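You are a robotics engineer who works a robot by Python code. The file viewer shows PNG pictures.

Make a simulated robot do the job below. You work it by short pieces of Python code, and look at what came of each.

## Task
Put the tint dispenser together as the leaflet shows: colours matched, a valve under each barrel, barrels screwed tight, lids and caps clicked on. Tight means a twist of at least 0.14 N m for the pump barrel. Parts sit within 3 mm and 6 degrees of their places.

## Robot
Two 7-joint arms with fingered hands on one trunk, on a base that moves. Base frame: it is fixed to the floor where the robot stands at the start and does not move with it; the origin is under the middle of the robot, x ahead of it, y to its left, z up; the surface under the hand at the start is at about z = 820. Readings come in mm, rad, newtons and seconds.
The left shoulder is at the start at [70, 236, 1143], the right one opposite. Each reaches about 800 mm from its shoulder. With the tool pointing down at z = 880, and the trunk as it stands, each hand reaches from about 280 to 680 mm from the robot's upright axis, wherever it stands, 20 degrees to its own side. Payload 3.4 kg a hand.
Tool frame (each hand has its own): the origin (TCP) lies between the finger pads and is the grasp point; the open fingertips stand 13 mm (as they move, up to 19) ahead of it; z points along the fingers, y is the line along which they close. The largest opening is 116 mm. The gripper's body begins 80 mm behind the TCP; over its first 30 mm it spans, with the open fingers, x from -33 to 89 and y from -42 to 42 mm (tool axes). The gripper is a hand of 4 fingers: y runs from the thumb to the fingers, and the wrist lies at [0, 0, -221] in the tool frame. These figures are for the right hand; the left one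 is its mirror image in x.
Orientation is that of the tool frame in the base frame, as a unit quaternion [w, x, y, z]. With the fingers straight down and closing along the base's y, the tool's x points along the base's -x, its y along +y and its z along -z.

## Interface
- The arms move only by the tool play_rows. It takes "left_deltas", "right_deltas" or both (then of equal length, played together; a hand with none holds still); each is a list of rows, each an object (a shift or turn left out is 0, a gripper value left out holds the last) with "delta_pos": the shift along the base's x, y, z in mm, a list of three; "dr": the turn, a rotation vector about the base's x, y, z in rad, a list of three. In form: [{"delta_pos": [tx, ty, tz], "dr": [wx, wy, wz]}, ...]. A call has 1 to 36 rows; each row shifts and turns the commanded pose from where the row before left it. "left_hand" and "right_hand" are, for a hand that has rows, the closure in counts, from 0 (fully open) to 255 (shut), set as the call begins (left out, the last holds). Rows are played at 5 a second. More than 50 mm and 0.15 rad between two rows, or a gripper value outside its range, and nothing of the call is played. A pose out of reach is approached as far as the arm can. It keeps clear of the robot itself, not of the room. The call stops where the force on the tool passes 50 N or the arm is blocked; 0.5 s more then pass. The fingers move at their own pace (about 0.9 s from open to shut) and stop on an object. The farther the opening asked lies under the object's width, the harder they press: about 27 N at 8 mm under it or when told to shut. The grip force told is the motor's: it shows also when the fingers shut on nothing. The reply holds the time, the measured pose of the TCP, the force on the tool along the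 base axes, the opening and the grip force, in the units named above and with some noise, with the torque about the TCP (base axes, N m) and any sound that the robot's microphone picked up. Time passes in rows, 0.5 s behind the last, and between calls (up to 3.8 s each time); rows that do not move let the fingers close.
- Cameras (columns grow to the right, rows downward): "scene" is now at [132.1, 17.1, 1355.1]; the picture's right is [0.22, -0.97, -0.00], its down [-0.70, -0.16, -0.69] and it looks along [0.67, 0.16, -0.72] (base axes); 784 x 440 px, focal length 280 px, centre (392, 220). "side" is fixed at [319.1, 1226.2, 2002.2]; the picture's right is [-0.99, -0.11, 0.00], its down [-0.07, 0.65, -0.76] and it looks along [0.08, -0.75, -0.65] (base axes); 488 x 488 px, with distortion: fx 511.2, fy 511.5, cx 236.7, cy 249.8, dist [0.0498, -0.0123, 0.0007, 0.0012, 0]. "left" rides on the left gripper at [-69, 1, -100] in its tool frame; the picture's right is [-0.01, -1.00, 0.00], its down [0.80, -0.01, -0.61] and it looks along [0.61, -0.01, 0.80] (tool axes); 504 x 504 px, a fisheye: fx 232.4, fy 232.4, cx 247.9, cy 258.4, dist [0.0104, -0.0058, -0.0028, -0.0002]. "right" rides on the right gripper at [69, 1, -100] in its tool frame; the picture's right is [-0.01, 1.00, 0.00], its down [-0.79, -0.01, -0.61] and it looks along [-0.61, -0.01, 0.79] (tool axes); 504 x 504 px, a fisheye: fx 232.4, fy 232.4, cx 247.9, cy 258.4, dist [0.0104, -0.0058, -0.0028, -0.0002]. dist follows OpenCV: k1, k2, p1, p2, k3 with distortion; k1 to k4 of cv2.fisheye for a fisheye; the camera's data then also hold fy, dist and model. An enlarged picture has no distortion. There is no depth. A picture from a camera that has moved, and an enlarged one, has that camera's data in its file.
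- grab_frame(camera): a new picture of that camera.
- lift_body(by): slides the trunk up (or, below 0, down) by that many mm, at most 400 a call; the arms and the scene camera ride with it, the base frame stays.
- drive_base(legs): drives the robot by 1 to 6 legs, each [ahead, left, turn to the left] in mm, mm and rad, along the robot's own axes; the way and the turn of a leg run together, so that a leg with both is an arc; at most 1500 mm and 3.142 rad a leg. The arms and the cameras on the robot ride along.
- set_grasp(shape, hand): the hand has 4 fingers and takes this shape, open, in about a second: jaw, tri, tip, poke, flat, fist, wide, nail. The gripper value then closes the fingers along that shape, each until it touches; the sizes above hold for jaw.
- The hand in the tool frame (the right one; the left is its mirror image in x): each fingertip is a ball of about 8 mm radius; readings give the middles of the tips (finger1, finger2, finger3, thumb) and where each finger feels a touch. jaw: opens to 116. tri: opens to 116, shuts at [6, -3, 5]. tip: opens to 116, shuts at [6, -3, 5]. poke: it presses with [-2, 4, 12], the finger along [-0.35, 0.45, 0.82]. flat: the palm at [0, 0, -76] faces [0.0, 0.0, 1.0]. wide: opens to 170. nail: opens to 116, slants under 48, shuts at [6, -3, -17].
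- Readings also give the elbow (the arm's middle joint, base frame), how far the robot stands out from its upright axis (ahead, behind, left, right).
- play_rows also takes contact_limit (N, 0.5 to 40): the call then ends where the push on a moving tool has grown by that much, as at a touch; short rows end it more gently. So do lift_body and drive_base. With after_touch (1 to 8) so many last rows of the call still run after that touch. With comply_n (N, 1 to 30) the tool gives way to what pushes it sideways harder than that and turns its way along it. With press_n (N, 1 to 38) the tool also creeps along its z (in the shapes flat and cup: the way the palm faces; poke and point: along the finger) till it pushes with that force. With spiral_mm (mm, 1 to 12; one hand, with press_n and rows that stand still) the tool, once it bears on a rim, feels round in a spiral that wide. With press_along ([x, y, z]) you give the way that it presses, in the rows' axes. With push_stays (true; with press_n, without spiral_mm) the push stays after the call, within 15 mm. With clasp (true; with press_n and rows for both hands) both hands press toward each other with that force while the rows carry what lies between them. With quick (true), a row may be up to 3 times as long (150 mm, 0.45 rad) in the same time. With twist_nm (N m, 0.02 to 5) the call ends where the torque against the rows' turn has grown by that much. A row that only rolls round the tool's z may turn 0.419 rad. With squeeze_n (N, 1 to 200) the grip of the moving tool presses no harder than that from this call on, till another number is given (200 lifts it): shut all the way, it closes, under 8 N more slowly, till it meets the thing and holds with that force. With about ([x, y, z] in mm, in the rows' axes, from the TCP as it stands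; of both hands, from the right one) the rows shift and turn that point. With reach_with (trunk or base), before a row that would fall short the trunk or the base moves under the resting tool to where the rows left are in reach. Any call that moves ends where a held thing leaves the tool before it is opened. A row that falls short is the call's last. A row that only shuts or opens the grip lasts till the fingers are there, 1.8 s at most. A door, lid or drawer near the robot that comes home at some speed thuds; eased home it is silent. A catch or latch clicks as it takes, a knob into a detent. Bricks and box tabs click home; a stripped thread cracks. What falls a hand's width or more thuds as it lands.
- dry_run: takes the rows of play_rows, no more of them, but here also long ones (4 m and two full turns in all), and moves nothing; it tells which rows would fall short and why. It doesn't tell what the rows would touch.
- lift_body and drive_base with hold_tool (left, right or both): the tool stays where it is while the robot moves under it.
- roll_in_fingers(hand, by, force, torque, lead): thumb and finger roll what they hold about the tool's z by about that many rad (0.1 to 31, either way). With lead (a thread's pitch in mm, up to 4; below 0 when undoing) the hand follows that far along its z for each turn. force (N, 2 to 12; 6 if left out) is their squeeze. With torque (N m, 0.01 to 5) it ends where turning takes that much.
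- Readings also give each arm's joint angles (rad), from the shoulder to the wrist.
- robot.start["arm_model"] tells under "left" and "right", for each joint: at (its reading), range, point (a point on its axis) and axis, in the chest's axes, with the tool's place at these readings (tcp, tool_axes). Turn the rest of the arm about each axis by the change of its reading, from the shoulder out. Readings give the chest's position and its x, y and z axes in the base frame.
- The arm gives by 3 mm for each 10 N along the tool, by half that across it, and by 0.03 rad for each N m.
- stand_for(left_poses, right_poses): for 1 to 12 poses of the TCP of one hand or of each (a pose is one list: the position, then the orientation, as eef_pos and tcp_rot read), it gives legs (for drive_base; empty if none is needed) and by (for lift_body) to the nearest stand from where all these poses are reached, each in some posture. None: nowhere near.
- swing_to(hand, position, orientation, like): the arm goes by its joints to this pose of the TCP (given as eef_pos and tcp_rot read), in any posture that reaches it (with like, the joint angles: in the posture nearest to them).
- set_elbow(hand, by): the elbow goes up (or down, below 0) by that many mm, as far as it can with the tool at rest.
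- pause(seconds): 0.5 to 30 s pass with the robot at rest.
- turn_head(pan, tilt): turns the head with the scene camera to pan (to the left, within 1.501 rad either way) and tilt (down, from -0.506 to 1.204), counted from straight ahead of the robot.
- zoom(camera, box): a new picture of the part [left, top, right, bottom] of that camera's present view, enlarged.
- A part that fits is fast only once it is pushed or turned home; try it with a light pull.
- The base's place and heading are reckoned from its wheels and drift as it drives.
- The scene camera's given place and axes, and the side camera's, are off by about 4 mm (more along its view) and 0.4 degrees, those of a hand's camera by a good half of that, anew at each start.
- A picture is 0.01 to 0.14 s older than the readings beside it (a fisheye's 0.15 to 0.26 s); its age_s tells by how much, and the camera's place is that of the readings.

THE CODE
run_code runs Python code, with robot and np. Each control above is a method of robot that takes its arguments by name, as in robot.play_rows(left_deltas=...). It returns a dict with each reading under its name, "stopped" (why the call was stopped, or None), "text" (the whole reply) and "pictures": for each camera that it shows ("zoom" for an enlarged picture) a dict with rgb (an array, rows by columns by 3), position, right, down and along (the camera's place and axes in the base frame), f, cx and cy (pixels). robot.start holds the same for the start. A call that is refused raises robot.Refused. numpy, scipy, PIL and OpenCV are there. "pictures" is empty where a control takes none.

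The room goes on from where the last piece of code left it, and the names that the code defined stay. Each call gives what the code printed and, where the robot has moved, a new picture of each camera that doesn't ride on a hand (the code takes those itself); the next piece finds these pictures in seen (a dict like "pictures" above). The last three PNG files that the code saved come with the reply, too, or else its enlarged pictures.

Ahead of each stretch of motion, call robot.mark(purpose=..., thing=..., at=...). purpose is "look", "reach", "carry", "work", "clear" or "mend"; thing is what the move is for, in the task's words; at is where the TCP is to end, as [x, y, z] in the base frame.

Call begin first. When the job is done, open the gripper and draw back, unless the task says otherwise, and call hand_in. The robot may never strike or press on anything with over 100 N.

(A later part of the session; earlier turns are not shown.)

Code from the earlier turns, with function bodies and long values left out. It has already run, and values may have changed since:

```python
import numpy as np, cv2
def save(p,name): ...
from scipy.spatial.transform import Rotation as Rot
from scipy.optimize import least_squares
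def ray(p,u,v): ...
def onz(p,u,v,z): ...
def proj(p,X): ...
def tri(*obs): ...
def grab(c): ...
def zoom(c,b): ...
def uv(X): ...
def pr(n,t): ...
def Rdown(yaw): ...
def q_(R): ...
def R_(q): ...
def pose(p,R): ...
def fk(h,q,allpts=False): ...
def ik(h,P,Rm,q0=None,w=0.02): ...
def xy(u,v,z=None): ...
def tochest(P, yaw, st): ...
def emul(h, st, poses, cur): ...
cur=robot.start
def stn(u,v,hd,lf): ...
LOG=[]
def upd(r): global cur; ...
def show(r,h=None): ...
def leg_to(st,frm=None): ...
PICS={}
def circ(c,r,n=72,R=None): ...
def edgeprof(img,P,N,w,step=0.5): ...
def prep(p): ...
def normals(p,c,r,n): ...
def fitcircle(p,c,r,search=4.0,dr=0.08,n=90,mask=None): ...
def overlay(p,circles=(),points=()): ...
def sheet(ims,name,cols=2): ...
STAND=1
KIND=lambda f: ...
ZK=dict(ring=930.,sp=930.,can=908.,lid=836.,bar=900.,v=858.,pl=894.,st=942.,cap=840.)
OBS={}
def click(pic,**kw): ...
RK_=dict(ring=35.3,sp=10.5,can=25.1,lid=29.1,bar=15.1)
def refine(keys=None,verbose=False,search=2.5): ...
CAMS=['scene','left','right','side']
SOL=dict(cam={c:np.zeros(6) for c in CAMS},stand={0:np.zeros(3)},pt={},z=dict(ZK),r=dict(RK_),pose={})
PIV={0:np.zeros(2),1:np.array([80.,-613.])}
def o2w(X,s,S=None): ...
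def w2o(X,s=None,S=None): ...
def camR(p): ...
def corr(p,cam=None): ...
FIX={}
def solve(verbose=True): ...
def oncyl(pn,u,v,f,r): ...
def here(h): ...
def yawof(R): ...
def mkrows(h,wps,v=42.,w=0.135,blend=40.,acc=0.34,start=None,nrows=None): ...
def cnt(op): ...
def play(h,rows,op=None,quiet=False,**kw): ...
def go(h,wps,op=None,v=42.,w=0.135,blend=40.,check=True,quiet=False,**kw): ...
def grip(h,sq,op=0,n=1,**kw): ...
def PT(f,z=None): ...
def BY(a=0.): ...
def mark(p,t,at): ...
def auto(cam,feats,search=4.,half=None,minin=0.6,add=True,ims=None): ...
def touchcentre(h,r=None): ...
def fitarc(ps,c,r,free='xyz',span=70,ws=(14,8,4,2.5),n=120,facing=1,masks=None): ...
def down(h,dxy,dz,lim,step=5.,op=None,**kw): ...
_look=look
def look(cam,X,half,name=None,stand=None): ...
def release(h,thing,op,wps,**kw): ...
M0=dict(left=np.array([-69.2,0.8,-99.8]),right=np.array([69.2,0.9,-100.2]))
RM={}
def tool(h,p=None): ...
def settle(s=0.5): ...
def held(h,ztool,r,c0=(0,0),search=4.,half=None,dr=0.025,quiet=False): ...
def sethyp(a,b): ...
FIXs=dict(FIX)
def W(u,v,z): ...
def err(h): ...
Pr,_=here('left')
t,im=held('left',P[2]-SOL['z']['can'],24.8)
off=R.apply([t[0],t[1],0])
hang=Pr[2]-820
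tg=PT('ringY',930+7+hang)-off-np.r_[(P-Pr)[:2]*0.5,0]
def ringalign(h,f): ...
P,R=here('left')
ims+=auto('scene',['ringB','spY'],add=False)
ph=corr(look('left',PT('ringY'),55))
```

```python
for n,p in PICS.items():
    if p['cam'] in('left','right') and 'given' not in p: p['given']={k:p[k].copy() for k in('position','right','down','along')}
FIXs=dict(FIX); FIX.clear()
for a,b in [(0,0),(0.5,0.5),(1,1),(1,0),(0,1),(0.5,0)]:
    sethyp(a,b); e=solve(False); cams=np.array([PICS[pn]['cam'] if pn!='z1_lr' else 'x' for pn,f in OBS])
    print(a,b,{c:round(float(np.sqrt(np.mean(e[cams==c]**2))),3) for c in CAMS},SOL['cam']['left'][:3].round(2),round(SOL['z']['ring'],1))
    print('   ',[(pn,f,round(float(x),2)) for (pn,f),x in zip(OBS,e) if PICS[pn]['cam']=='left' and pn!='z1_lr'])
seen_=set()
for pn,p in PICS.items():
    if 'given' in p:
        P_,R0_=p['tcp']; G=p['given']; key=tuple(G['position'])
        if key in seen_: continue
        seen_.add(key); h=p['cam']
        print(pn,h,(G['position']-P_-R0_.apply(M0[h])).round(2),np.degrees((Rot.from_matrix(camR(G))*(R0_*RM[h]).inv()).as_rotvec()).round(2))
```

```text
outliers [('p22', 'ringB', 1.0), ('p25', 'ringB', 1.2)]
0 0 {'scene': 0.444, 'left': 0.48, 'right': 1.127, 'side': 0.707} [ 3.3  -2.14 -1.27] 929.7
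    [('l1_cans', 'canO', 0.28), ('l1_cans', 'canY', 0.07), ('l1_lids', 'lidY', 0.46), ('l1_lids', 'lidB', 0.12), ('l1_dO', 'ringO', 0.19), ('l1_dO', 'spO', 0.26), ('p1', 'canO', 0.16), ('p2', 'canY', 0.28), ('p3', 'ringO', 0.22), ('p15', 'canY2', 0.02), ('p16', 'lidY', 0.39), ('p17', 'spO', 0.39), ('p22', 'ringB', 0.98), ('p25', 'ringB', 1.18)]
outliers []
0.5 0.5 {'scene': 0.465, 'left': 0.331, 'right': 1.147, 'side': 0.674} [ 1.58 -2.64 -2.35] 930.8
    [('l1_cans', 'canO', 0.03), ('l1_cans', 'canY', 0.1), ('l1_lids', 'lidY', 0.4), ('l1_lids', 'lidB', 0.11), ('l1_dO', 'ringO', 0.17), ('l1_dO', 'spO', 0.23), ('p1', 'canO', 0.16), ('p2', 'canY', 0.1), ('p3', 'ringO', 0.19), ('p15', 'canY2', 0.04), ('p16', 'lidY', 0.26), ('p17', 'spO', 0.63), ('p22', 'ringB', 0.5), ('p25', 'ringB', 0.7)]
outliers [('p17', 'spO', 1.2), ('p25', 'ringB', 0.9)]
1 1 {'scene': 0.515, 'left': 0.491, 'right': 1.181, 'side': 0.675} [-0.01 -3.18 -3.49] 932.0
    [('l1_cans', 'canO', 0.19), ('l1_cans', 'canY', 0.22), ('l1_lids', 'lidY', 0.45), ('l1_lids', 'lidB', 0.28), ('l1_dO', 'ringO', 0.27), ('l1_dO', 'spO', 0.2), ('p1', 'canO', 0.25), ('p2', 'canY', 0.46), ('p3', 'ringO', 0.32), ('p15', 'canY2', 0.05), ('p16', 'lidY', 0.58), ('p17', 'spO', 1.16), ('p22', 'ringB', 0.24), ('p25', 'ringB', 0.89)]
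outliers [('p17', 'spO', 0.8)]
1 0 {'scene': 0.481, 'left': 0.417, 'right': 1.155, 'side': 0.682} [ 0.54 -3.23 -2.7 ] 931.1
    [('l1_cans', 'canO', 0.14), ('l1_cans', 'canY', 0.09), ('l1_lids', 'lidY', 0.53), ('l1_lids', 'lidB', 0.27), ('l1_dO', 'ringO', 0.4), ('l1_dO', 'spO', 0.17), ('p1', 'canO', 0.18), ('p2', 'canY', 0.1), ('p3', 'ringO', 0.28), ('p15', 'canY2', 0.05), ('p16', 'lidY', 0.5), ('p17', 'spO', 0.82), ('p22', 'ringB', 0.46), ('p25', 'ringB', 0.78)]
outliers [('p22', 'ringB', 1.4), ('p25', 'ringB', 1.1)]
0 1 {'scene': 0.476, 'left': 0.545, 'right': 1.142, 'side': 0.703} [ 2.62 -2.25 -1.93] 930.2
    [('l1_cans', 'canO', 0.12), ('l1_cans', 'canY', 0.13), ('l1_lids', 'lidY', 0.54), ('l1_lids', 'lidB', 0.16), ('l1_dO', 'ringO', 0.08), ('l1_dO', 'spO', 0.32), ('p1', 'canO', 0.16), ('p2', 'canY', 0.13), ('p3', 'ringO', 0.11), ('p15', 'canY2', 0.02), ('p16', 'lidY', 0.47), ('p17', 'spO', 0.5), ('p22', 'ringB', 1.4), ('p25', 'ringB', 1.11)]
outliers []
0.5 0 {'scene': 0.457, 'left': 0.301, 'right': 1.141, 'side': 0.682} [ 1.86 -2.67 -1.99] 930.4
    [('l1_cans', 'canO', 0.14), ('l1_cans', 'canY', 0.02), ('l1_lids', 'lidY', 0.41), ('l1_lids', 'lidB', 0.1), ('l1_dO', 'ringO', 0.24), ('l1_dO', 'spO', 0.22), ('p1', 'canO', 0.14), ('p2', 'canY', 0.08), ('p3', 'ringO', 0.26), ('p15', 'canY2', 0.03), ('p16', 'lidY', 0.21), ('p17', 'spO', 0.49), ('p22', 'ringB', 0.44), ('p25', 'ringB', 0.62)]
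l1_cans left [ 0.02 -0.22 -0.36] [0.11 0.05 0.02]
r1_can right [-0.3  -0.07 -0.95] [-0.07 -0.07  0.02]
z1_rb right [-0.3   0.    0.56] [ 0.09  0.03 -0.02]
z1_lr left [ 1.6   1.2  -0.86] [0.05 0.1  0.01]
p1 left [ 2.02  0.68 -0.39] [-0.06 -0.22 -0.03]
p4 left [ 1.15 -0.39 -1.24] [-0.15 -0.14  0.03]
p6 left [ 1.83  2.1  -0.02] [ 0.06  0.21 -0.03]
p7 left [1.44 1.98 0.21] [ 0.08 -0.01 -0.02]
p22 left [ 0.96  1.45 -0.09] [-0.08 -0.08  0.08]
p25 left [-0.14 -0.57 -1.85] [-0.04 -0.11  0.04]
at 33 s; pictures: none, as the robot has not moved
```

```python
ME=dict(left=np.array([-70.4,1.3,-99.3]),right=np.array([69.4,0.9,-100.0]))   # mean camera place against the tool reading
def fuse(p):
    h=p['cam']; P,R=p['tcp']
    if 'given' not in p: p['given']={k:np.array(p[k]).copy() for k in('position','right','down','along')}
    G=p['given']; Rg=Rot.from_matrix(camR(G)); M=(Rot.from_rotvec((R*RM[h]*Rg.inv()).as_rotvec()*0.35)*Rg).as_matrix()
    p['position']=0.5*(G['position']+P+R.apply(ME[h])); p['right'],p['down'],p['along']=M[:,0],M[:,1],M[:,2]; return p
for p in PICS.values():
    if 'given' in p: fuse(p)
def look(cam,X,half,name=None,stand=None):
    p=_look(cam,X,half,name,0 if cam=='side' else stand)
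    return fuse(p) if cam in('left','right') else p
def tool(h):
    p=grab(h); p['cam']=h; p['tcp']=here(h); fuse(p)
    R=Rot.from_matrix(camR(p))*RM[h].inv(); return np.array(p['position'])-R.apply(M0[h]),R
FIX.update(FIXs); e=solve()
def RF(x,y,z):
    bx,by,h=cur['robot x, y, heading']; return np.r_[np.array([bx,by])+Rot.from_euler('z',h).apply([x,y,0])[:2],z]
P,R=here('left'); hd=cur['robot x, y, heading'][2]
release('left','yellow canister',70,[(P+[0,0,70],R,25),(RF(400,250,1095),Rdown(hd+0.2),80),(RF(300,430,1100),Rdown(hd+0.45))]); show(cur,'left')
g=PT('canB',897); R=Rdown(BY())
mark('reach','brown canister',g)
go('right',[(g+[0,0,70],R),(g,R)],op=72,quiet=True); settle(); show(cur,'right')
ims=auto('right',['canB','bar2','lidO']); sheet(ims,'a.png',3); print(err('right'))
```

```text
scene [0.36 1.36 3.24] [-0.359 -0.051 -0.093] sd [0.63 0.91 0.91 0.44 0.42 0.36] med res 0.26
left [ 2.27 -2.31 -1.98] [-0.344 -0.044 -0.174] sd [0.47 0.75 1.   0.41 0.4  0.58] med res 0.29
right [-0.31  3.36 -1.1 ] [0.014 0.191 0.202] sd [0.65 0.88 0.92 0.76 0.48 0.38] med res 0.11
side [-0.13  1.88  0.42] [-0.178  0.252 -0.021] sd [2.44 1.98 2.62 0.54 0.68 0.79] med res 0.40
stands {1: [-2.92, 3.44, -0.6]}
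z {'ring': 930.4, 'sp': 925.6, 'can': 910.6, 'lid': 835.9, 'bar': 905.3, 'v': 858.3, 'pl': 891.9, 'st': 939.6, 'cap': 840.0} r {'ring': 35.11, 'sp': 10.58, 'can': 24.85, 'lid': 29.04, 'bar': 14.94}
outliers []
t 38.6 stopped: None base [79.9, -613.4, 0.392] chest [79.8, -609.9, 1275.9]
  left [191.3, -100.4, 1098.8] yaw 0.849 z [ 0.009 -0.    -1.   ] F [-0.8, -0.2, -0.4] T [-0.04, 0.0, 0.02] open 68.9 grip 0.1 q [1.372, 1.944, -1.251, 2.253, -1.431, 1.62, -0.787] elb [-112.5, -147.1, 1298.5]
  >> left joints allow a turn about the tool's z of: [2.094, -3.84]
t 42.5 stopped: None base [79.9, -613.4, 0.392] chest [81.6, -610.0, 1276.1]
  right [664.0, -990.1, 898.5] yaw 0.212 z [ 0.006  0.003 -1.   ] F [0.4, 0.4, 0.0] T [0.02, 0.02, -0.02] open 71.0 grip 0.0 q [0.398, 1.398, -0.714, 1.314, -1.651, 1.227, 1.597] elb [379.6, -1029.9, 1223.6]
  >> left_mean force: [-0.09, 0.09, 0.09]
  >> right_mean force: [0.17, -0.13, 0.2]
right canB shift [1.1 0.3] r 25.00 rms 0.19 inl 1.00
right bar2 shift [0.9 1.2] r 15.01 rms 0.52 inl 0.70
right lidO shift [-7.8  2.4] r 41.48 rms 0.45 inl 0.08
[-0.27538037  0.10096258 -0.28833292]
at 43 s; pictures: scene, side, a.png
```

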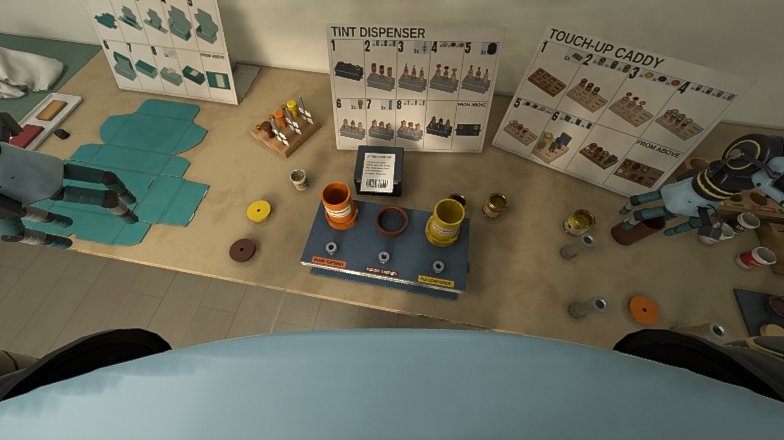

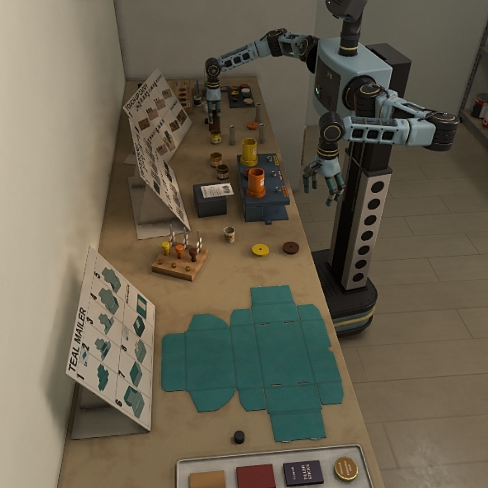

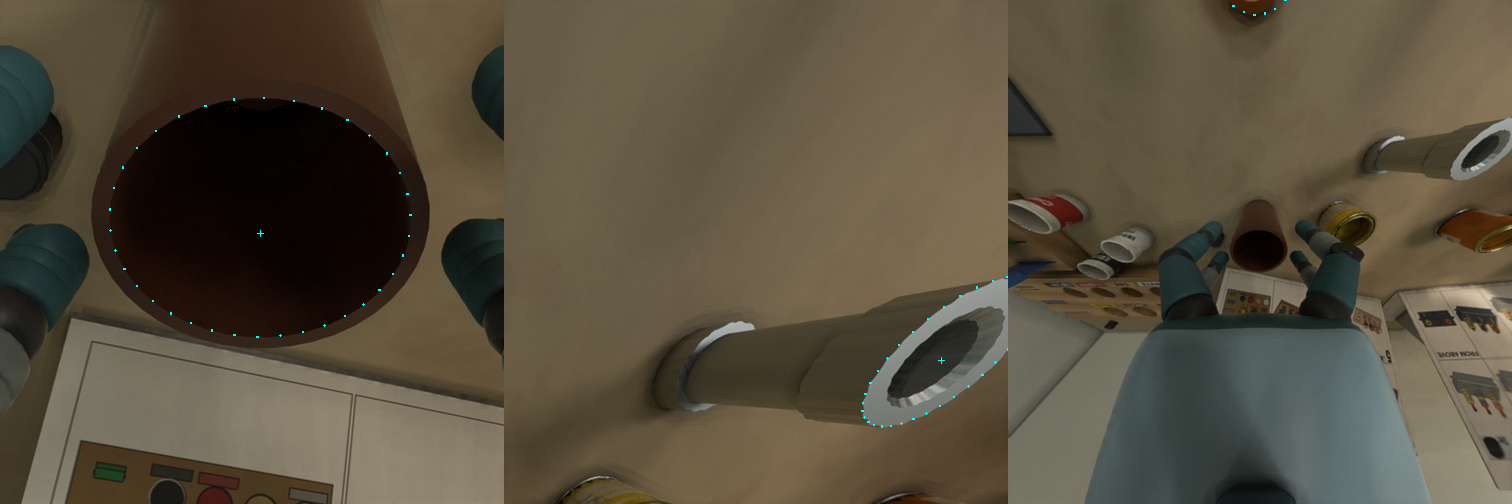

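```python
mark('reach','brown canister',g)
grip('right',14,quiet=True); settle(); tc=touchcentre('right'); print(tc,cur['right_touch'])
SOL['pt']['canB2']=SOL['pt']['canB'].copy()
ims=auto('right',['canB2'])+auto('scene',['canB2'],minin=0.75)
P,Rt=tool('right'); Xc=P+Rt.apply([tc[0],tc[1],4]); Xc[2]=np.nan; FIX['canB2']=[(1,Xc,0.5)]
e=solve()
P,Rt=tool('right'); Pr,Rr=here('right'); t,im=held('right',P[2]-SOL['z']['can'],24.8)
y0=yawof(Rr); y1=y0+np.radians(178); R=Rdown(y1); off=R.apply([t[0],t[1],0])
tg=PT('ringB',930+7+Pr[2]-820)-off
mark('carry','brown canister',tg-[0,0,27])
zz=tg[2]+22
go('right',[(np.r_[Pr[:2],zz],Rdown(y0+0.15),40),(W(440,-780,zz),Rdown(y0+1.7),60),(W(420,-585,zz),Rdown(y0+2.75),50),(tg+[0,0,22],R,18),(tg,R)],v=42,w=0.14,quiet=True); settle(); show(cur,'right')
c,c2=ringalign('right','ringB')
```

```text
[ 0.72563358  0.72571381 27.94352429] [[14.9, 24.8, 3.8], [-14.9, 23.9, 4.5], [-14.8, -22.5, 3.7], [15.5, -23.0, 4.0]]
right canB2 shift [1.6 1.2] r 24.99 rms 0.43 inl 1.00
scene canB2 shift [0.  0.6] r 24.91 rms 0.62 inl 0.62
scene [0.7  1.47 3.02] [-0.337 -0.058 -0.072] sd [0.57 0.86 0.86 0.43 0.38 0.32] med res 0.31
left [ 2.68 -1.77 -2.43] [-0.357 -0.055 -0.15 ] sd [0.44 0.65 0.94 0.41 0.4  0.57] med res 0.34
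right [-0.16  2.2  -2.01] [-0.173  0.21   0.242] sd [0.41 0.79 0.87 0.4  0.35 0.35] med res 0.20
side [-0.27  1.14  0.87] [-0.183  0.274  0.006] sd [2.44 1.93 2.58 0.53 0.68 0.77] med res 0.36
stands {1: [-3.62, 4.03, -0.61]}
z {'ring': 931.2, 'sp': 926.3, 'can': 911.5, 'lid': 836.7, 'bar': 906.1, 'v': 859.1, 'pl': 892.6, 'st': 940.3, 'cap': 840.0} r {'ring': 35.08, 'sp': 10.57, 'can': 24.82, 'lid': 29.01, 'bar': 14.92}
outliers []
held [ -2.26  -0.03 -13.51] r 24.84 rms 0.39 inl 0.98
t 52.6 stopped: None base [79.9, -613.4, 0.392] chest [80.7, -608.0, 1276.1]
  right [439.3, -463.9, 1015.8] yaw -2.967 z [ 0.004 -0.002 -1.   ] F [0.5, 0.4, -0.8] T [-0.02, -0.01, 0.01] open 39.1 grip 9.8 q [1.244, 0.33, -1.372, 1.848, -1.852, 1.737, 0.11] elb [493.0, -761.3, 1193.9]
  >> left_mean force: [-0.38, -0.01, 0.06]
  >> right_mean force: [-0.02, 0.18, -0.32]
  >> right_touch: [[15.1, 24.0, 3.6], [-15.5, 22.7, 4.2], [-14.8, -23.5, 4.5], [15.2, -22.8, 3.8]]
bottom [ 438.1 -463.2  943.4] 1.0 ring [ 435.2 -462.7  931.2] 0.7857142857142857 model [ 435.1 -462.6  931.2] offset [ 2.9 -0.5 12.2] err [-0.5  0.3 -0.4]
at 53 s; pictures: scene, side, a.png
```

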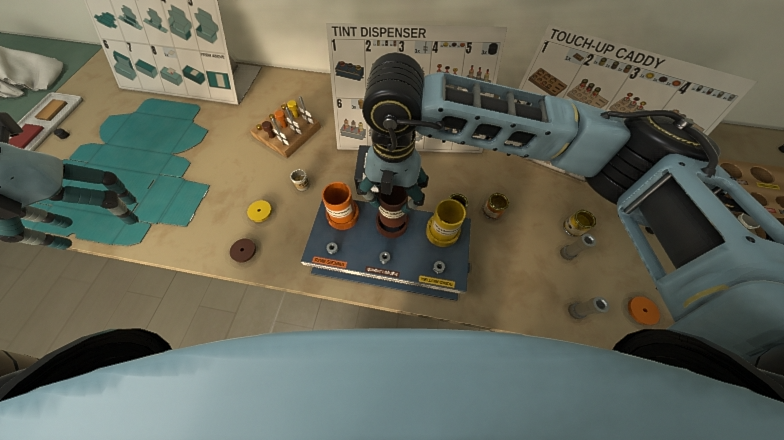

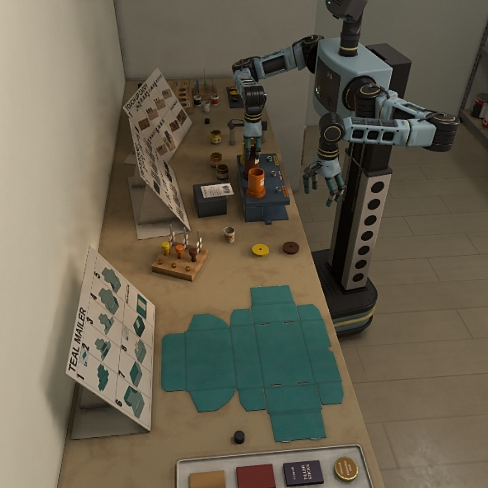

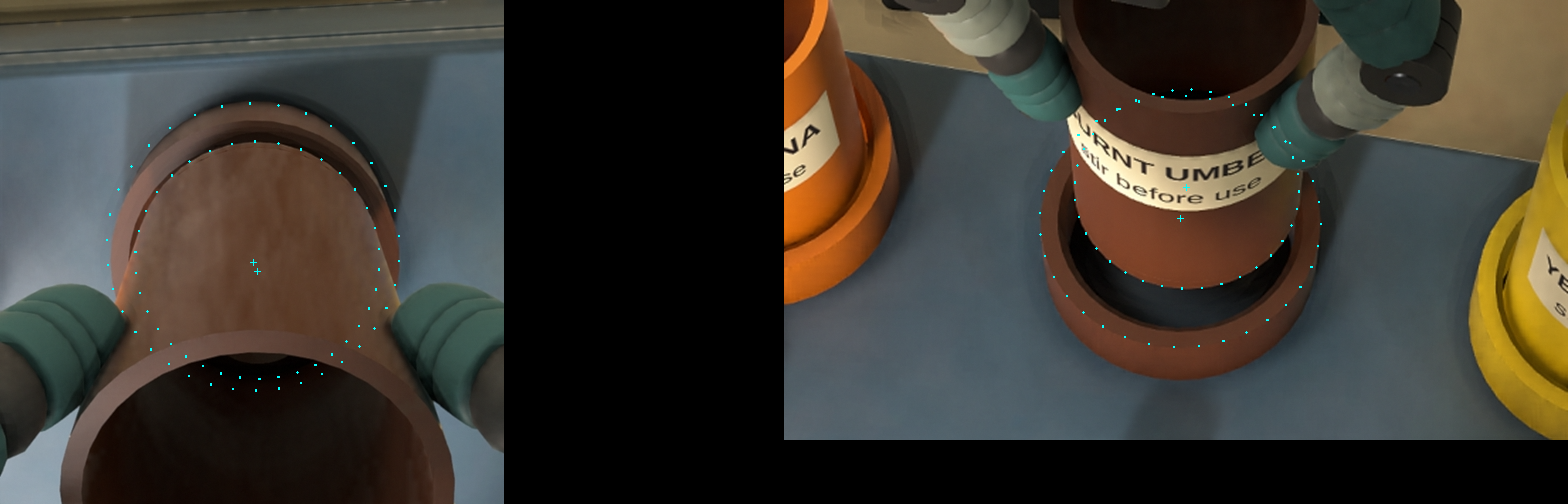

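```python
p=grab('right'); save(p,'a.png')
RK_['ct']=24.85; ZK['ct']=1001.
for c_ in 'OBY': SOL['pt']['ct'+c_]=SOL['pt']['ring'+c_]+[0,0,70]
SOL['z']['ct']=1001.
ims=auto('scene',['ctO','ctY','spB'])
ims2=auto('right',['ctO','ctY','spO','spY','ringO','ringY'],search=8,add=False); sheet(ims2,'b.png',3); sheet(ims[:2],'c.png')
```

```text
scene ctO shift [ 0.1 -0.7] r 24.93 rms 0.22 inl 1.00
scene ctY shift [ 0.5 -0.7] r 24.93 rms 0.20 inl 1.00
scene spB shift [-0.  -0.2] r 10.53 rms 0.28 inl 0.89
right ctO shift [-2.6 -1.5] r 24.83 rms 0.31 inl 0.70
right ctY shift [-2.6 -1.4] r 25.02 rms 0.39 inl 0.78
right spO shift [-3.3 -0.8] r 10.67 rms 0.61 inl 0.53
right spY shift [7.8 3.8] r 10.54 rms 0.89 inl 0.19
right ringO shift [-2.7 -1.4] r 35.06 rms 0.66 inl 0.46
right ringY shift [-3. -1.] r 35.04 rms 0.53 inl 0.52
at 53 s; pictures: a.png, b.png, c.png
```

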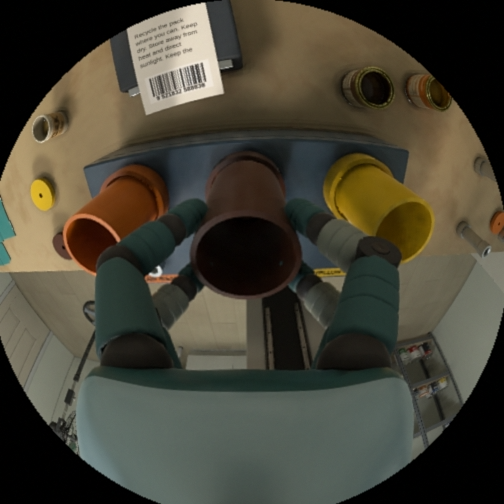

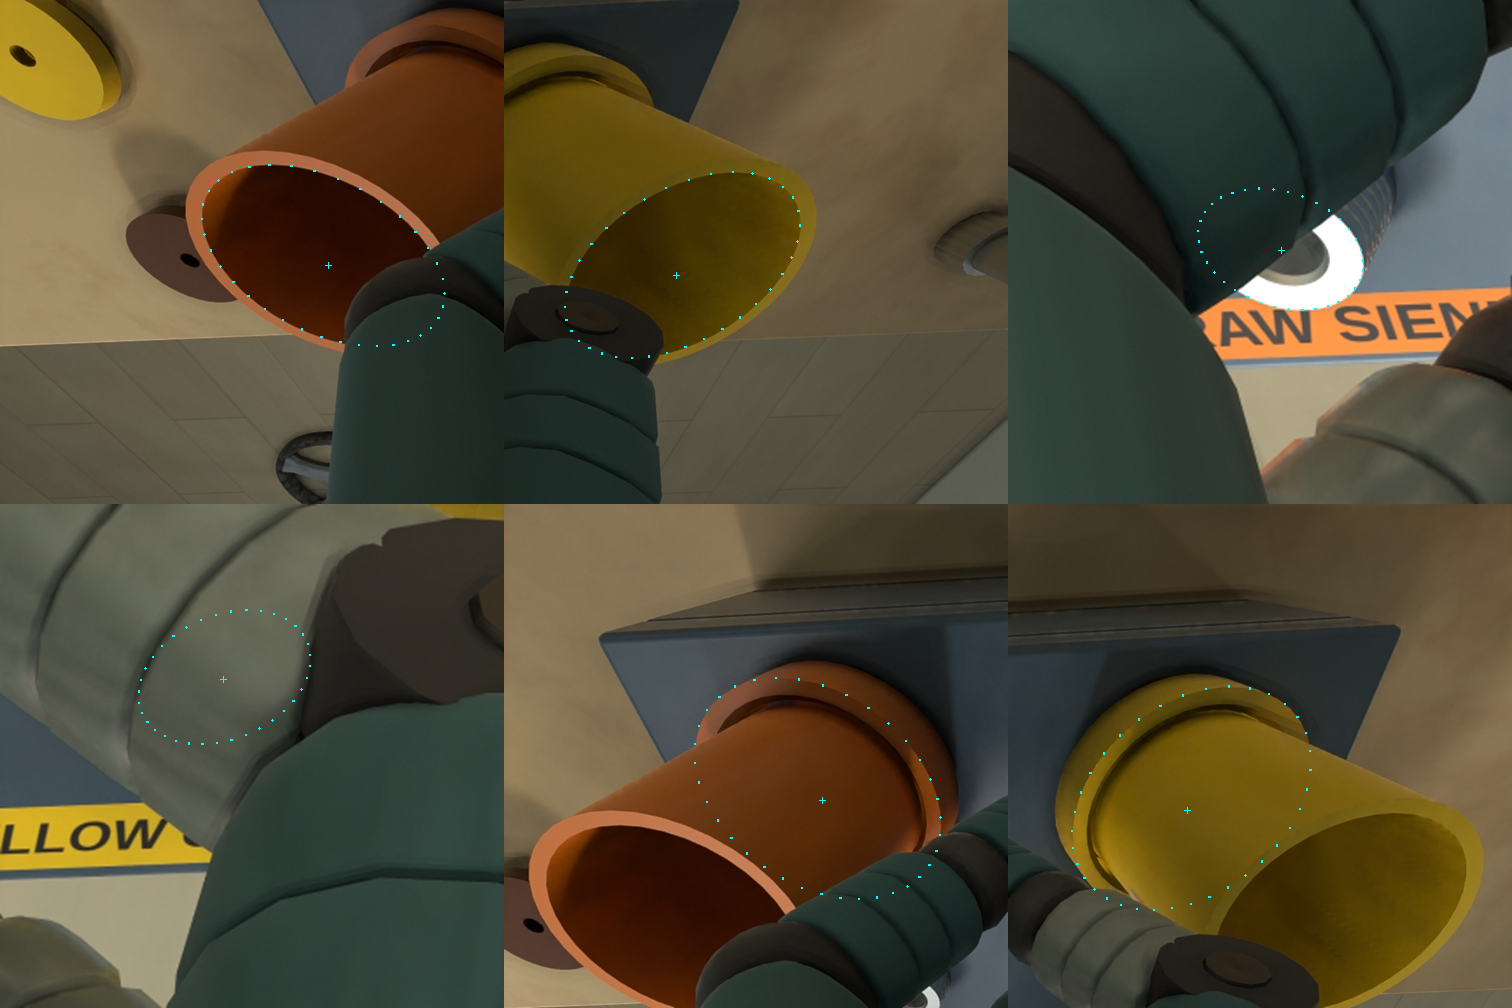

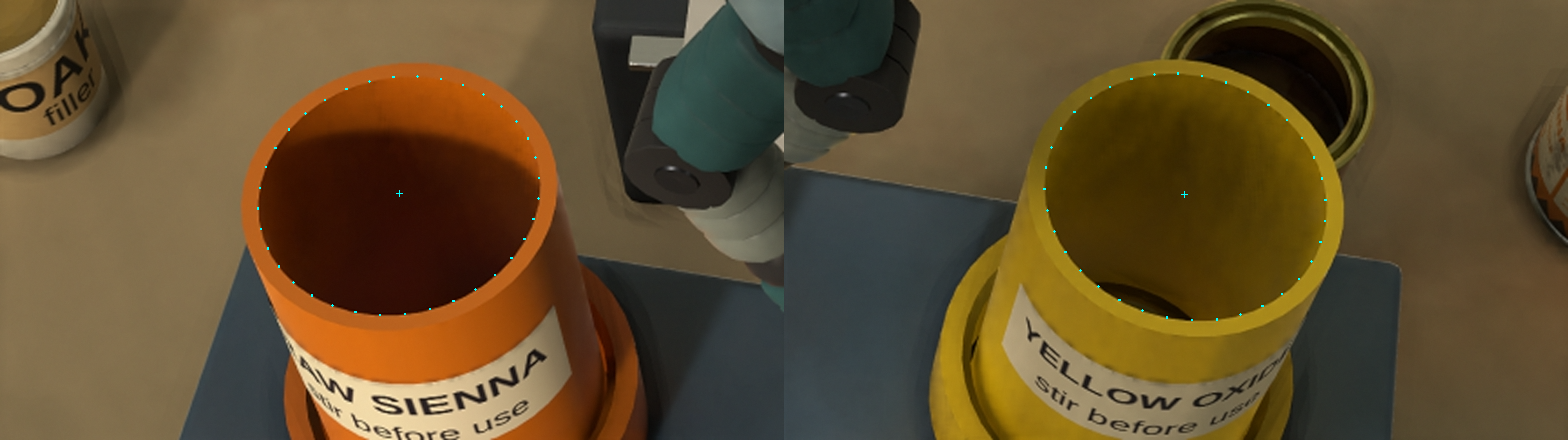

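```python
def posekey(p): return (p['cam'],p['stand'])+tuple(np.round(p['given']['position'],0)) if 'given' in p else None
TOUCH=[]  # (picture name, feature, tool-frame xy, sigma)
def lastpic(f,cam): return [pn for pn,ff in OBS if ff==f and PICS[pn]['cam']==cam][-1]
TOUCH=[(lastpic('canY2','left'),'canY2',np.array([0.6,0.45]),0.45),(lastpic('canB2','right'),'canB2',np.array([0.73,0.73]),0.45)]
ZFIX={}
from scipy.sparse import lil_matrix
def solve(verbose=True):
    obs=[(pn,f,o) for (pn,f),o in OBS.items()]
    feats=sorted({f for _,f,_ in obs}); kinds=sorted({KIND(f) for f in feats}); stands=sorted({PICS[pn]['stand'] for pn,_,_ in obs}-{0})
    keys=sorted({posekey(PICS[pn]) for pn,_,_ in obs}-{None})
    for f in feats:
        if f not in SOL['pt']:
            pn,_,o=[x for x in obs if x[1]==f][0]; SOL['pt'][f]=o2w(onz(corr(PICS[pn]),o[0],o[1],SOL['z'].get(KIND(f),ZK[KIND(f)])),PICS[pn]['stand'])
    rk=[k for k in kinds if k in RK_]; nk=len(keys); ns=len(stands); nf=len(feats)
    x0=np.r_[np.concatenate([SOL['cam'][c]*[1,1,1,500,500,500] for c in CAMS]),np.concatenate([SOL['stand'].get(s,np.zeros(3))*[1,1,500] for s in stands]),np.concatenate([SOL['pt'][f][:2] for f in feats]),[SOL['z'].get(k,ZK[k]) for k in kinds],[SOL['r'].get(k,RK_[k]) for k in rk],np.concatenate([SOL['pose'].get(k,np.zeros(6)) for k in keys])]
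    ci=np.array([CAMS.index(PICS[pn]['cam']) for pn,_,_ in obs]); si=np.array([([0]+stands).index(PICS[pn]['stand']) for pn,_,_ in obs]); fi=np.array([feats.index(f) for _,f,_ in obs]); ki=np.array([kinds.index(KIND(f)) for f in feats])
    pi=np.array([([None]+keys).index(posekey(PICS[pn])) for pn,_,_ in obs])
    M=np.array([camR(PICS[pn]) for pn,_,_ in obs]); C=np.array([PICS[pn]['position'] for pn,_,_ in obs])
    D=np.array([camR(PICS[pn]).T@ray(PICS[pn],o[0],o[1])[1] for pn,_,o in obs]); sg=np.array([o[2] for _,_,o in obs])
    E1=np.cross(D,[0,1,0]); E1/=np.linalg.norm(E1,axis=1)[:,None]; E2=np.cross(D,E1)
    ar=np.array([o[3] if o[3] else np.nan for _,_,o in obs]); hr=~np.isnan(ar); ri=np.array([rk.index(KIND(f)) if KIND(f) in rk else 0 for _,f,_ in obs])
    piv=np.array([PIV[s] for s in [0]+stands]); names=[(pn,f) for pn,f,_ in obs]
    TI=[(names.index((pn,f)),PICS[pn]['cam'],t,s) for pn,f,t,s in TOUCH if (pn,f) in names]
    pri=np.array([[3,3,5,3,3,3],[1.8,1.8,3,1.8,1.8,1.8],[1.8,1.8,3,1.8,1.8,1.8],[3,3,5,3,3,3]],float)
    def unpack(x):
        ce=x[:24].reshape(4,6); i=24; se=np.r_[np.zeros((1,3)),x[i:i+3*ns].reshape(-1,3)]; i+=3*ns
        P=x[i:i+2*nf].reshape(-1,2); i+=2*nf; z=x[i:i+len(kinds)]; i+=len(kinds); rr=x[i:i+len(rk)]; i+=len(rk)
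        return ce,se,np.c_[P,z[ki]],z,rr,np.r_[np.zeros((1,6)),x[i:].reshape(-1,6)]
    def too(P,s,se):
        a=P[:,:2]-piv[s]-se[s,:2]; th=-se[s,2]/500; return np.c_[np.cos(th)*a[:,0]-np.sin(th)*a[:,1]+piv[s,0],np.sin(th)*a[:,0]+np.cos(th)*a[:,1]+piv[s,1],P[:,2]]
    RMm={h:RM[h].as_matrix() for h in RM}
    def res(x,raw=False):
        ce,se,P,z,rr,pe=unpack(x); X=too(P[fi],si,se)-C-pe[pi,:3]; X=X-np.cross(pe[pi,3:]/500,X)
        Y0=np.einsum('nji,nj->ni',M,X); Y=Y0-ce[ci,:3]; Y=Y-np.cross(ce[ci,3:]/500,Y); dist=np.linalg.norm(Y,axis=1)
        s=np.sqrt(sg**2+(dist*0.0005)**2); e1=(Y*E1).sum(1); e2=(Y*E2).sum(1)
        fx=[((RMm[h]@Y0[i]+M0[h])[:2]-t)/sig for i,h,t,sig in TI]
        if raw: return e1,e2,s,fx
        er=((ar*dist-rr[ri])/0.25)[hr]
        zf=[(z[kinds.index(k)]-v)/sig for k,(v,sig) in ZFIX.items() if k in kinds]
        return np.r_[e1/s,e2/s,er,(ce/pri).ravel(),se[1:].ravel()/60,np.ravel(fx),zf,(z-[ZK[k] for k in kinds])/30,(pe[1:]/0.6).ravel()]
    so=least_squares(res,x0,loss='soft_l1',f_scale=2.0); ce,se,P,z,rr,pe=unpack(so.x)
    for i,c in enumerate(CAMS): SOL['cam'][c]=ce[i]/[1,1,1,500,500,500]
    for i,s in enumerate(stands): SOL['stand'][s]=se[i+1]/[1,1,500]
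    for i,f in enumerate(feats): SOL['pt'][f]=P[i]
    for i,k in enumerate(keys): SOL['pose'][k]=pe[i+1]
    SOL['z'].update(dict(zip(kinds,z))); SOL['r'].update(dict(zip(rk,rr)))
    e1,e2,s,fx=res(so.x,True); e=np.hypot(e1,e2)
    if verbose:
        sd=np.sqrt(np.diag(np.linalg.pinv(so.jac.T@so.jac)))
        for i,c in enumerate(CAMS[:3]): print(c,ce[i,:3].round(2),np.degrees(ce[i,3:]/500).round(3),'sd',sd[6*i:6*i+6].round(2),'med res %.2f'%np.median(e[ci==i]))
        print('stands',{s:(SOL['stand'][s]*[1,1,57.3]).round(2).tolist() for s in stands})
        print('z',{k:round(float(v),1) for k,v in SOL['z'].items()})
        print('touch res',np.round(fx,1).tolist(),'pose rms',np.sqrt((pe[1:]**2).mean(0)).round(2))
    out=[(pn,f,round(float(e[i]),1)) for i,(pn,f,_) in enumerate(obs) if e[i]>3*s[i]]
    if out: print('outliers',out)
    return e
def corr(p,cam=None,pose=True):
    e=SOL['cam'][cam or p['cam']]; M=camR(p); q=dict(p); pos=np.array(p['position'],float)
    k=posekey(p)
    if pose and k in SOL['pose']: d=SOL['pose'][k]; pos=pos+d[:3]; M=Rot.from_rotvec(d[3:]/500).as_matrix()@M
    q['position']=pos+M@e[:3]; M2=M@Rot.from_rotvec(e[3:]).as_matrix()
    q['right'],q['down'],q['along']=M2[:,0],M2[:,1],M2[:,2]; return q
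def tool(h):
    p=grab(h); p['cam']=h; p['stand']=STAND; p['tcp']=here(h); fuse(p)
    M=Rot.from_matrix(camR(p)); pos=np.array(p['position']); k=posekey(p)
    if k in SOL['pose']: d=SOL['pose'][k]; pos=pos+d[:3]; M=Rot.from_rotvec(d[3:]/500)*M
    R=M*RM[h].inv(); return pos-R.apply(M0[h]),R
ims2=auto('right',['ctO','ctY','ringO','ringY'],search=5,minin=0.4)
import time; t0=time.time(); e=solve(); print(time.time()-t0)
print({k[:1]+k[2:]:v[:3].round(1).tolist() for k,v in SOL['pose'].items()})
c,c2=ringalign('right','ringB'); P,Rt=tool('right'); t,im=held('right',-13,24.8); print(touchcentre('right'))
```

```text
right ctO shift [-2.6 -1.5] r 24.83 rms 0.25 inl 0.69
right ctY shift [-2.6 -1.4] r 25.02 rms 0.33 inl 0.77
right ringO shift [-2.6 -1.4] r 34.99 rms 0.48 inl 0.52
right ringY shift [-3. -1.] r 34.98 rms 0.50 inl 0.52
scene [0.47 2.14 3.25] [-0.343  0.003 -0.009] sd [0.62 0.91 0.99 0.43 0.43 0.33] med res 0.24
left [ 3.38 -1.42 -2.34] [-0.386 -0.093 -0.087] sd [0.49 0.83 1.15 1.04 0.84 0.71] med res 0.10
right [ 0.32  0.81 -2.97] [-0.104  0.15   0.274] sd [0.39 0.85 1.11 0.8  0.57 0.52] med res 0.10
stands {1: [-4.0, 5.23, -0.58]}
z {'ring': 931.1, 'sp': 926.6, 'can': 911.6, 'lid': 837.2, 'bar': 906.2, 'v': 859.1, 'pl': 892.7, 'st': 940.3, 'cap': 840.0, 'ct': 1001.2}
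touch res [[1.1, -0.2], [-1.1, -0.6]] pose rms [0.41 0.23 0.26 0.25 0.14 0.15]
1.5181963443756104
{('left', np.float64(578.0), np.float64(226.0), np.float64(1129.0)): [-0.5, 0.4, -0.5], ('left', np.float64(387.0), np.float64(-228.0), np.float64(998.0)): [-0.1, -0.1, 0.4], ('left', np.float64(468.0), np.float64(-201.0), np.float64(997.0)): [0.3, -0.2, -0.1], ('left', np.float64(527.0), np.float64(-558.0), np.float64(1088.0)): [0.2, 0.0, -0.1], ('left', np.float64(527.0), np.float64(-556.0), np.float64(1115.0)): [-0.4, -0.4, 0.2], ('left', np.float64(528.0), np.float64(-183.0), np.float64(1259.0)): [0.1, -0.2, 0.1], ('right', np.float64(261.0), np.float64(-478.0), np.float64(1146.0)): [1.0, 0.0, 0.3], ('right', np.float64(503.0), np.float64(-953.0), np.float64(1276.0)): [0.4, 0.1, -0.1], ('right', np.float64(506.0), np.float64(-453.0), np.float64(1116.0)): [0.3, 0.1, 0.1], ('right', np.float64(595.0), np.float64(-1004.0), np.float64(998.0)): [0.0, -0.5, 0.2], ('right', np.float64(596.0), np.float64(-1004.0), np.float64(998.0)): [-0.0, 0.0, -0.3]}
bottom [ 439.5 -463.2  939.2] 0.8387096774193549 ring [ 434.3 -463.3  931.1] 0.6320754716981132 model [ 434.6 -463.3  931.1] offset [5.1 0.1 8. ] err [-0.2  0.4 -0.2]
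held [ -0.54  -0.07 -13.  ] r 24.85 rms 0.50 inl 0.97
[ 0.23058626  0.20538559 27.75589112]
at 53 s; pictures: a.png
```

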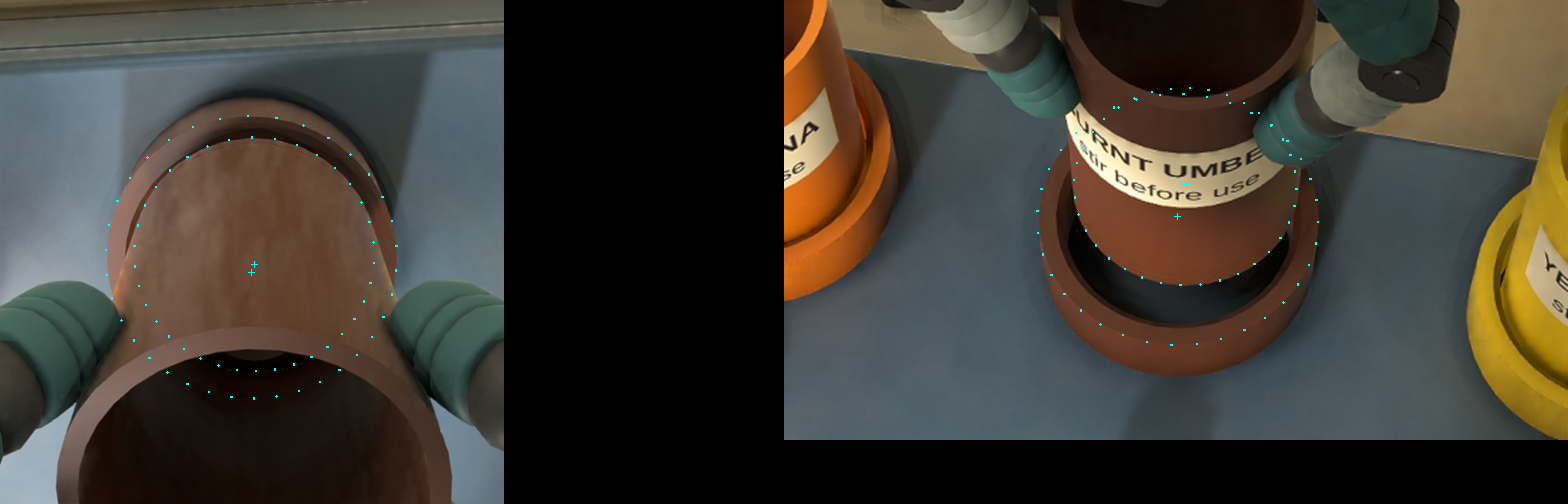

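```python
M0['left']=np.array([-70.2,1.0,-99.6]); M0['right']=np.array([70.0,1.2,-100.1])
P,R=here('right'); mark('carry','brown canister',P+[-5,0,-28])
rows=[dict(delta_pos=[-3.5,0,-1],dr=[0,0,0]),dict(delta_pos=[-1.5,-0.1,-3],dr=[0,0,0])]+[dict(delta_pos=[0,0,-5],dr=[0,0,0])]*6
play('right',rows,contact_limit=6); settle(); show(cur,'right')
```

```text
t 55.0 stopped: stopped in row 8 (right hand): the force on the tool changed by as much as was asked; the commanded pose now lies on the row's line, as far along as the tool got base [79.9, -613.4, 0.392] chest [80.8, -608.0, 1276.0]
  right [432.5, -463.0, 988.2] yaw -2.967 z [ 0.002 -0.002 -1.   ] F [-0.1, 0.8, 0.4] T [0.0, 0.04, -0.03] open 39.5 grip 12.0 q [1.206, 0.328, -1.417, 1.84, -1.901, 1.686, 0.11] elb [491.7, -761.1, 1182.2]
  >> right_touch: [[15.7, 24.0, 3.6], [-15.2, 22.5, 4.2], [-15.0, -23.1, 3.8], [15.9, -22.7, 4.3]]
  >> right joints allow a turn about the tool's z of: [2.967, -3.142]
  >> stopped in row 8 (right hand): the force on the tool changed by as much as was asked; the commanded pose now lies on the row's line, as far along as the tool got
t 55.5 stopped: None base [79.9, -613.4, 0.392] chest [80.6, -608.0, 1276.1]
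  right [432.3, -462.9, 988.4] yaw -2.967 z [ 0.004 -0.002 -1.   ] F [0.1, -0.5, -0.1] T [-0.01, 0.01, 0.03] open 39.5 grip 9.9 q [1.206, 0.328, -1.419, 1.84, -1.902, 1.686, 0.11] elb [491.7, -761.1, 1182.2]
  >> left_mean force: [0.12, 0.07, 0.09]
  >> right_mean force: [0.18, 0.01, -0.41]
  >> right_touch: [[15.3, 23.2, 4.0], [-15.5, 22.8, 4.1], [-14.5, -23.0, 3.2], [15.2, -23.2, 4.0]]
at 55 s; pictures: scene, side
```

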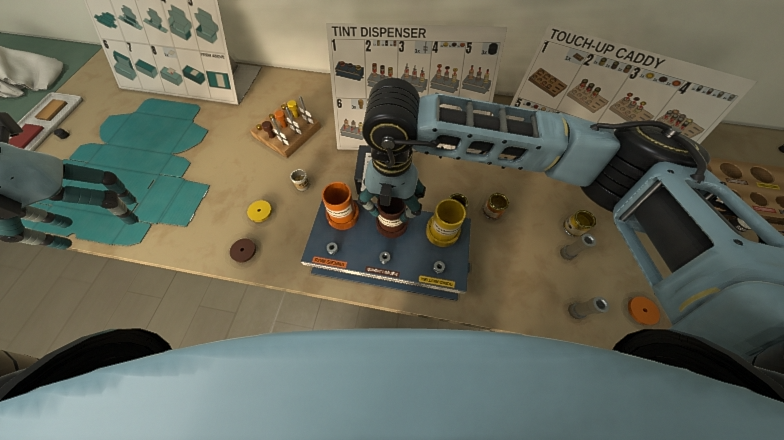

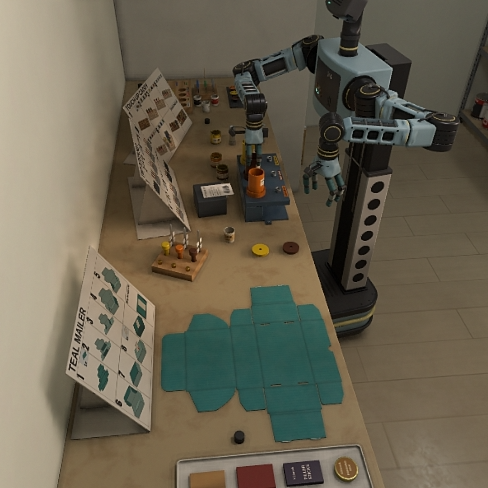

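```python
P,R=here('right'); y1=yawof(R)%(2*np.pi)
release('right','brown canister',70,[(P+[0,0,55],R,25),(W(262,-545,1070),R)]); settle(); show(cur,'right')
ims=auto('right',['ctO','ctB','ctY'],minin=0.55)
a=look('right',PT('ringB',925),28,'sockB'); save(a,'b.png'); sheet(ims,'a.png',3)
ims=auto('scene',['ctB'],minin=0.7)
```

```text
t 58.8 stopped: None base [79.9, -613.4, 0.392] chest [80.9, -608.8, 1278.3]
  right [369.4, -484.0, 1069.5] yaw -2.967 z [ 0.004 -0.002 -1.   ] F [0.7, -0.1, -0.1] T [-0.02, 0.01, -0.04] open 69.5 grip 0.0 q [1.428, 0.319, -1.415, 2.079, -1.642, 1.733, 0.389] elb [504.8, -755.6, 1244.8]
  >> left_mean force: [-0.34, 0.2, -0.34]
  >> right_mean force: [-0.03, 0.0, -0.33]
right ctO shift [-1.1  0.2] r 24.72 rms 0.12 inl 1.00
right ctB shift [-2.6  1.5] r 24.91 rms 0.22 inl 0.99
right ctY shift [-1.   0.5] r 24.86 rms 0.12 inl 1.00
scene ctB shift [-1.3  1.1] r 24.94 rms 0.59 inl 0.21
at 59 s; pictures: scene, side, b.png, a.png
```

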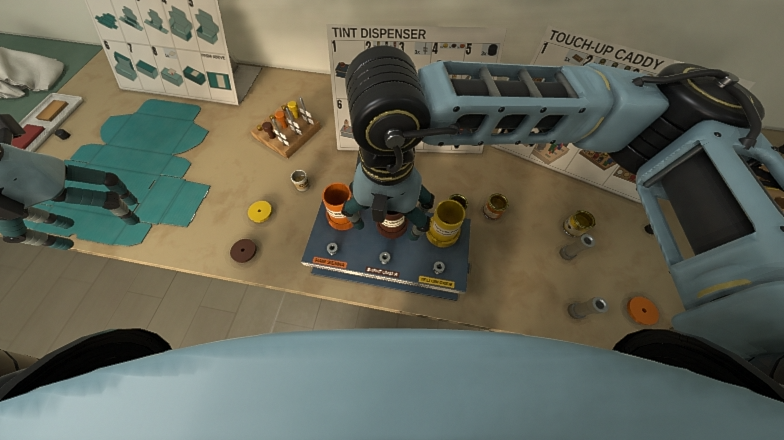

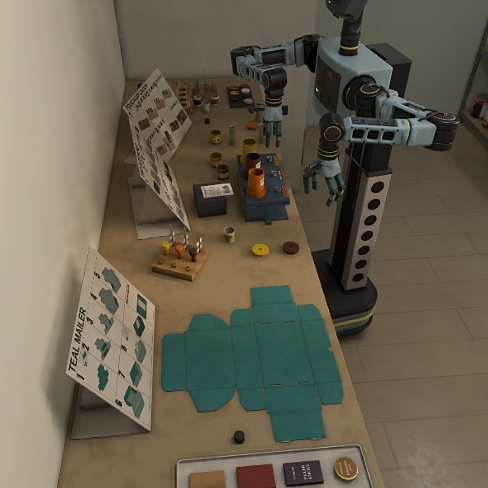

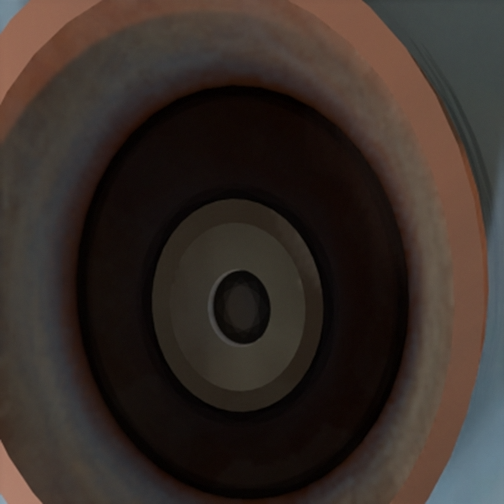

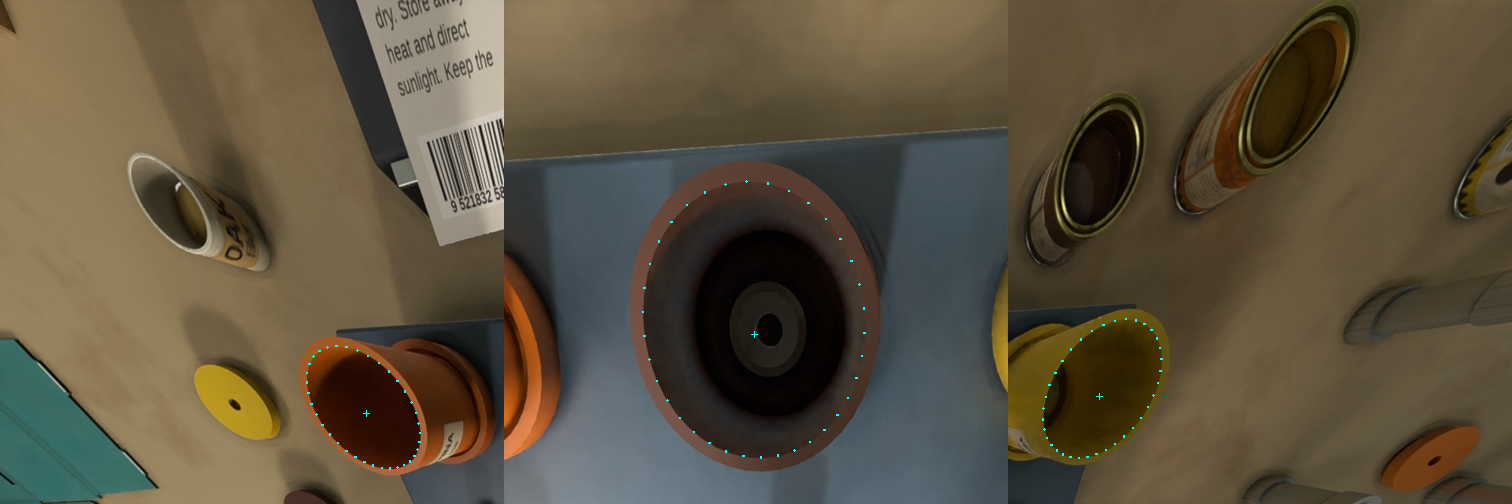

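```python
e=solve(False)
hd=cur['robot x, y, heading'][2]; tgt=RF(330,-400,1130)
mark('clear','brown canister',tgt)
go('right',[(RF(360,-60,1100),Rdown(2.75),80),(tgt,Rdown(1.9))],quiet=True); show(cur,'right')
ims=auto('scene',['ctB'],minin=0.7)
def drive(u,v,hdeg,purpose,thing,h):
    global STAND
    X=w2o(xy(u,v,0)); st=(X[0],X[1],BY(np.radians(hdeg))); leg=leg_to(st)
    bx,by,b=cur['robot x, y, heading']; P=here(h)[0]; rel=Rot.from_euler('z',st[2]-b).apply(P-[bx,by,0])+[st[0],st[1],0]
    mark(purpose,thing,rel); old=STAND
    upd(robot.drive_base(legs=[leg])); settle()
    STAND=max(PIV)+1; PIV[STAND]=np.array(cur['robot x, y, heading'][:2],float)
    SOL['stand'][STAND]=np.r_[(o2w(np.r_[PIV[STAND],0],old)[:2]-PIV[STAND]),SOL['stand'][old][2]]
    print('leg',np.round(leg,3),'aim',np.round(st,3),'got',cur['robot x, y, heading'],LOG[-2]['stopped'])
drive(20,-230,-55,'reach','stirrer','left'); show(cur)
```

```text
t 62.9 stopped: None base [79.9, -613.4, 0.392] chest [79.9, -610.6, 1274.1]
  right [537.9, -858.7, 1128.7] yaw 1.899 z [ 0.002  0.003 -1.   ] F [-0.6, 0.2, 0.2] T [0.05, 0.0, 0.01] open 69.5 grip 0.1 q [1.332, 1.765, -1.093, 2.185, -1.389, 1.738, 0.511] elb [316.2, -1061.6, 1297.4]
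  >> right joints allow a turn about the tool's z of: [2.443, -3.491]
scene ctB shift [ 0.3 -0.2] r 24.92 rms 0.22 inl 0.99
leg [-88.11  398.877  -1.142] aim [  65.008 -227.024   -0.75 ] got [64.3, -225.9, -0.751] None
t 66.8 stopped: None base [64.3, -225.9, -0.751] chest [67.0, -227.3, 1274.8]
  left [577.3, -115.3, 1098.9] yaw -0.291 z [ 0.004 -0.003 -1.   ] F [0.2, -0.1, -0.1] T [0.02, 0.01, 0.02] open 68.9 grip 0.0 q [1.372, 1.943, -1.248, 2.251, -1.429, 1.625, -0.787] elb [407.0, 140.2, 1297.3]
  right [31.5, -747.0, 1128.2] yaw 0.760 z [ 0.006  0.    -1.   ] F [-0.3, -1.3, 0.1] T [-0.01, -0.02, 0.01] open 69.5 grip 0.0 q [1.332, 1.765, -1.093, 2.187, -1.389, 1.738, 0.511] elb [-245.6, -632.3, 1296.6]
  >> left_mean force: [-0.07, 0.09, 0.35]
  >> right_mean force: [-0.44, 0.02, 0.16]
at 67 s; pictures: scene, side, 315_zoom.png
```

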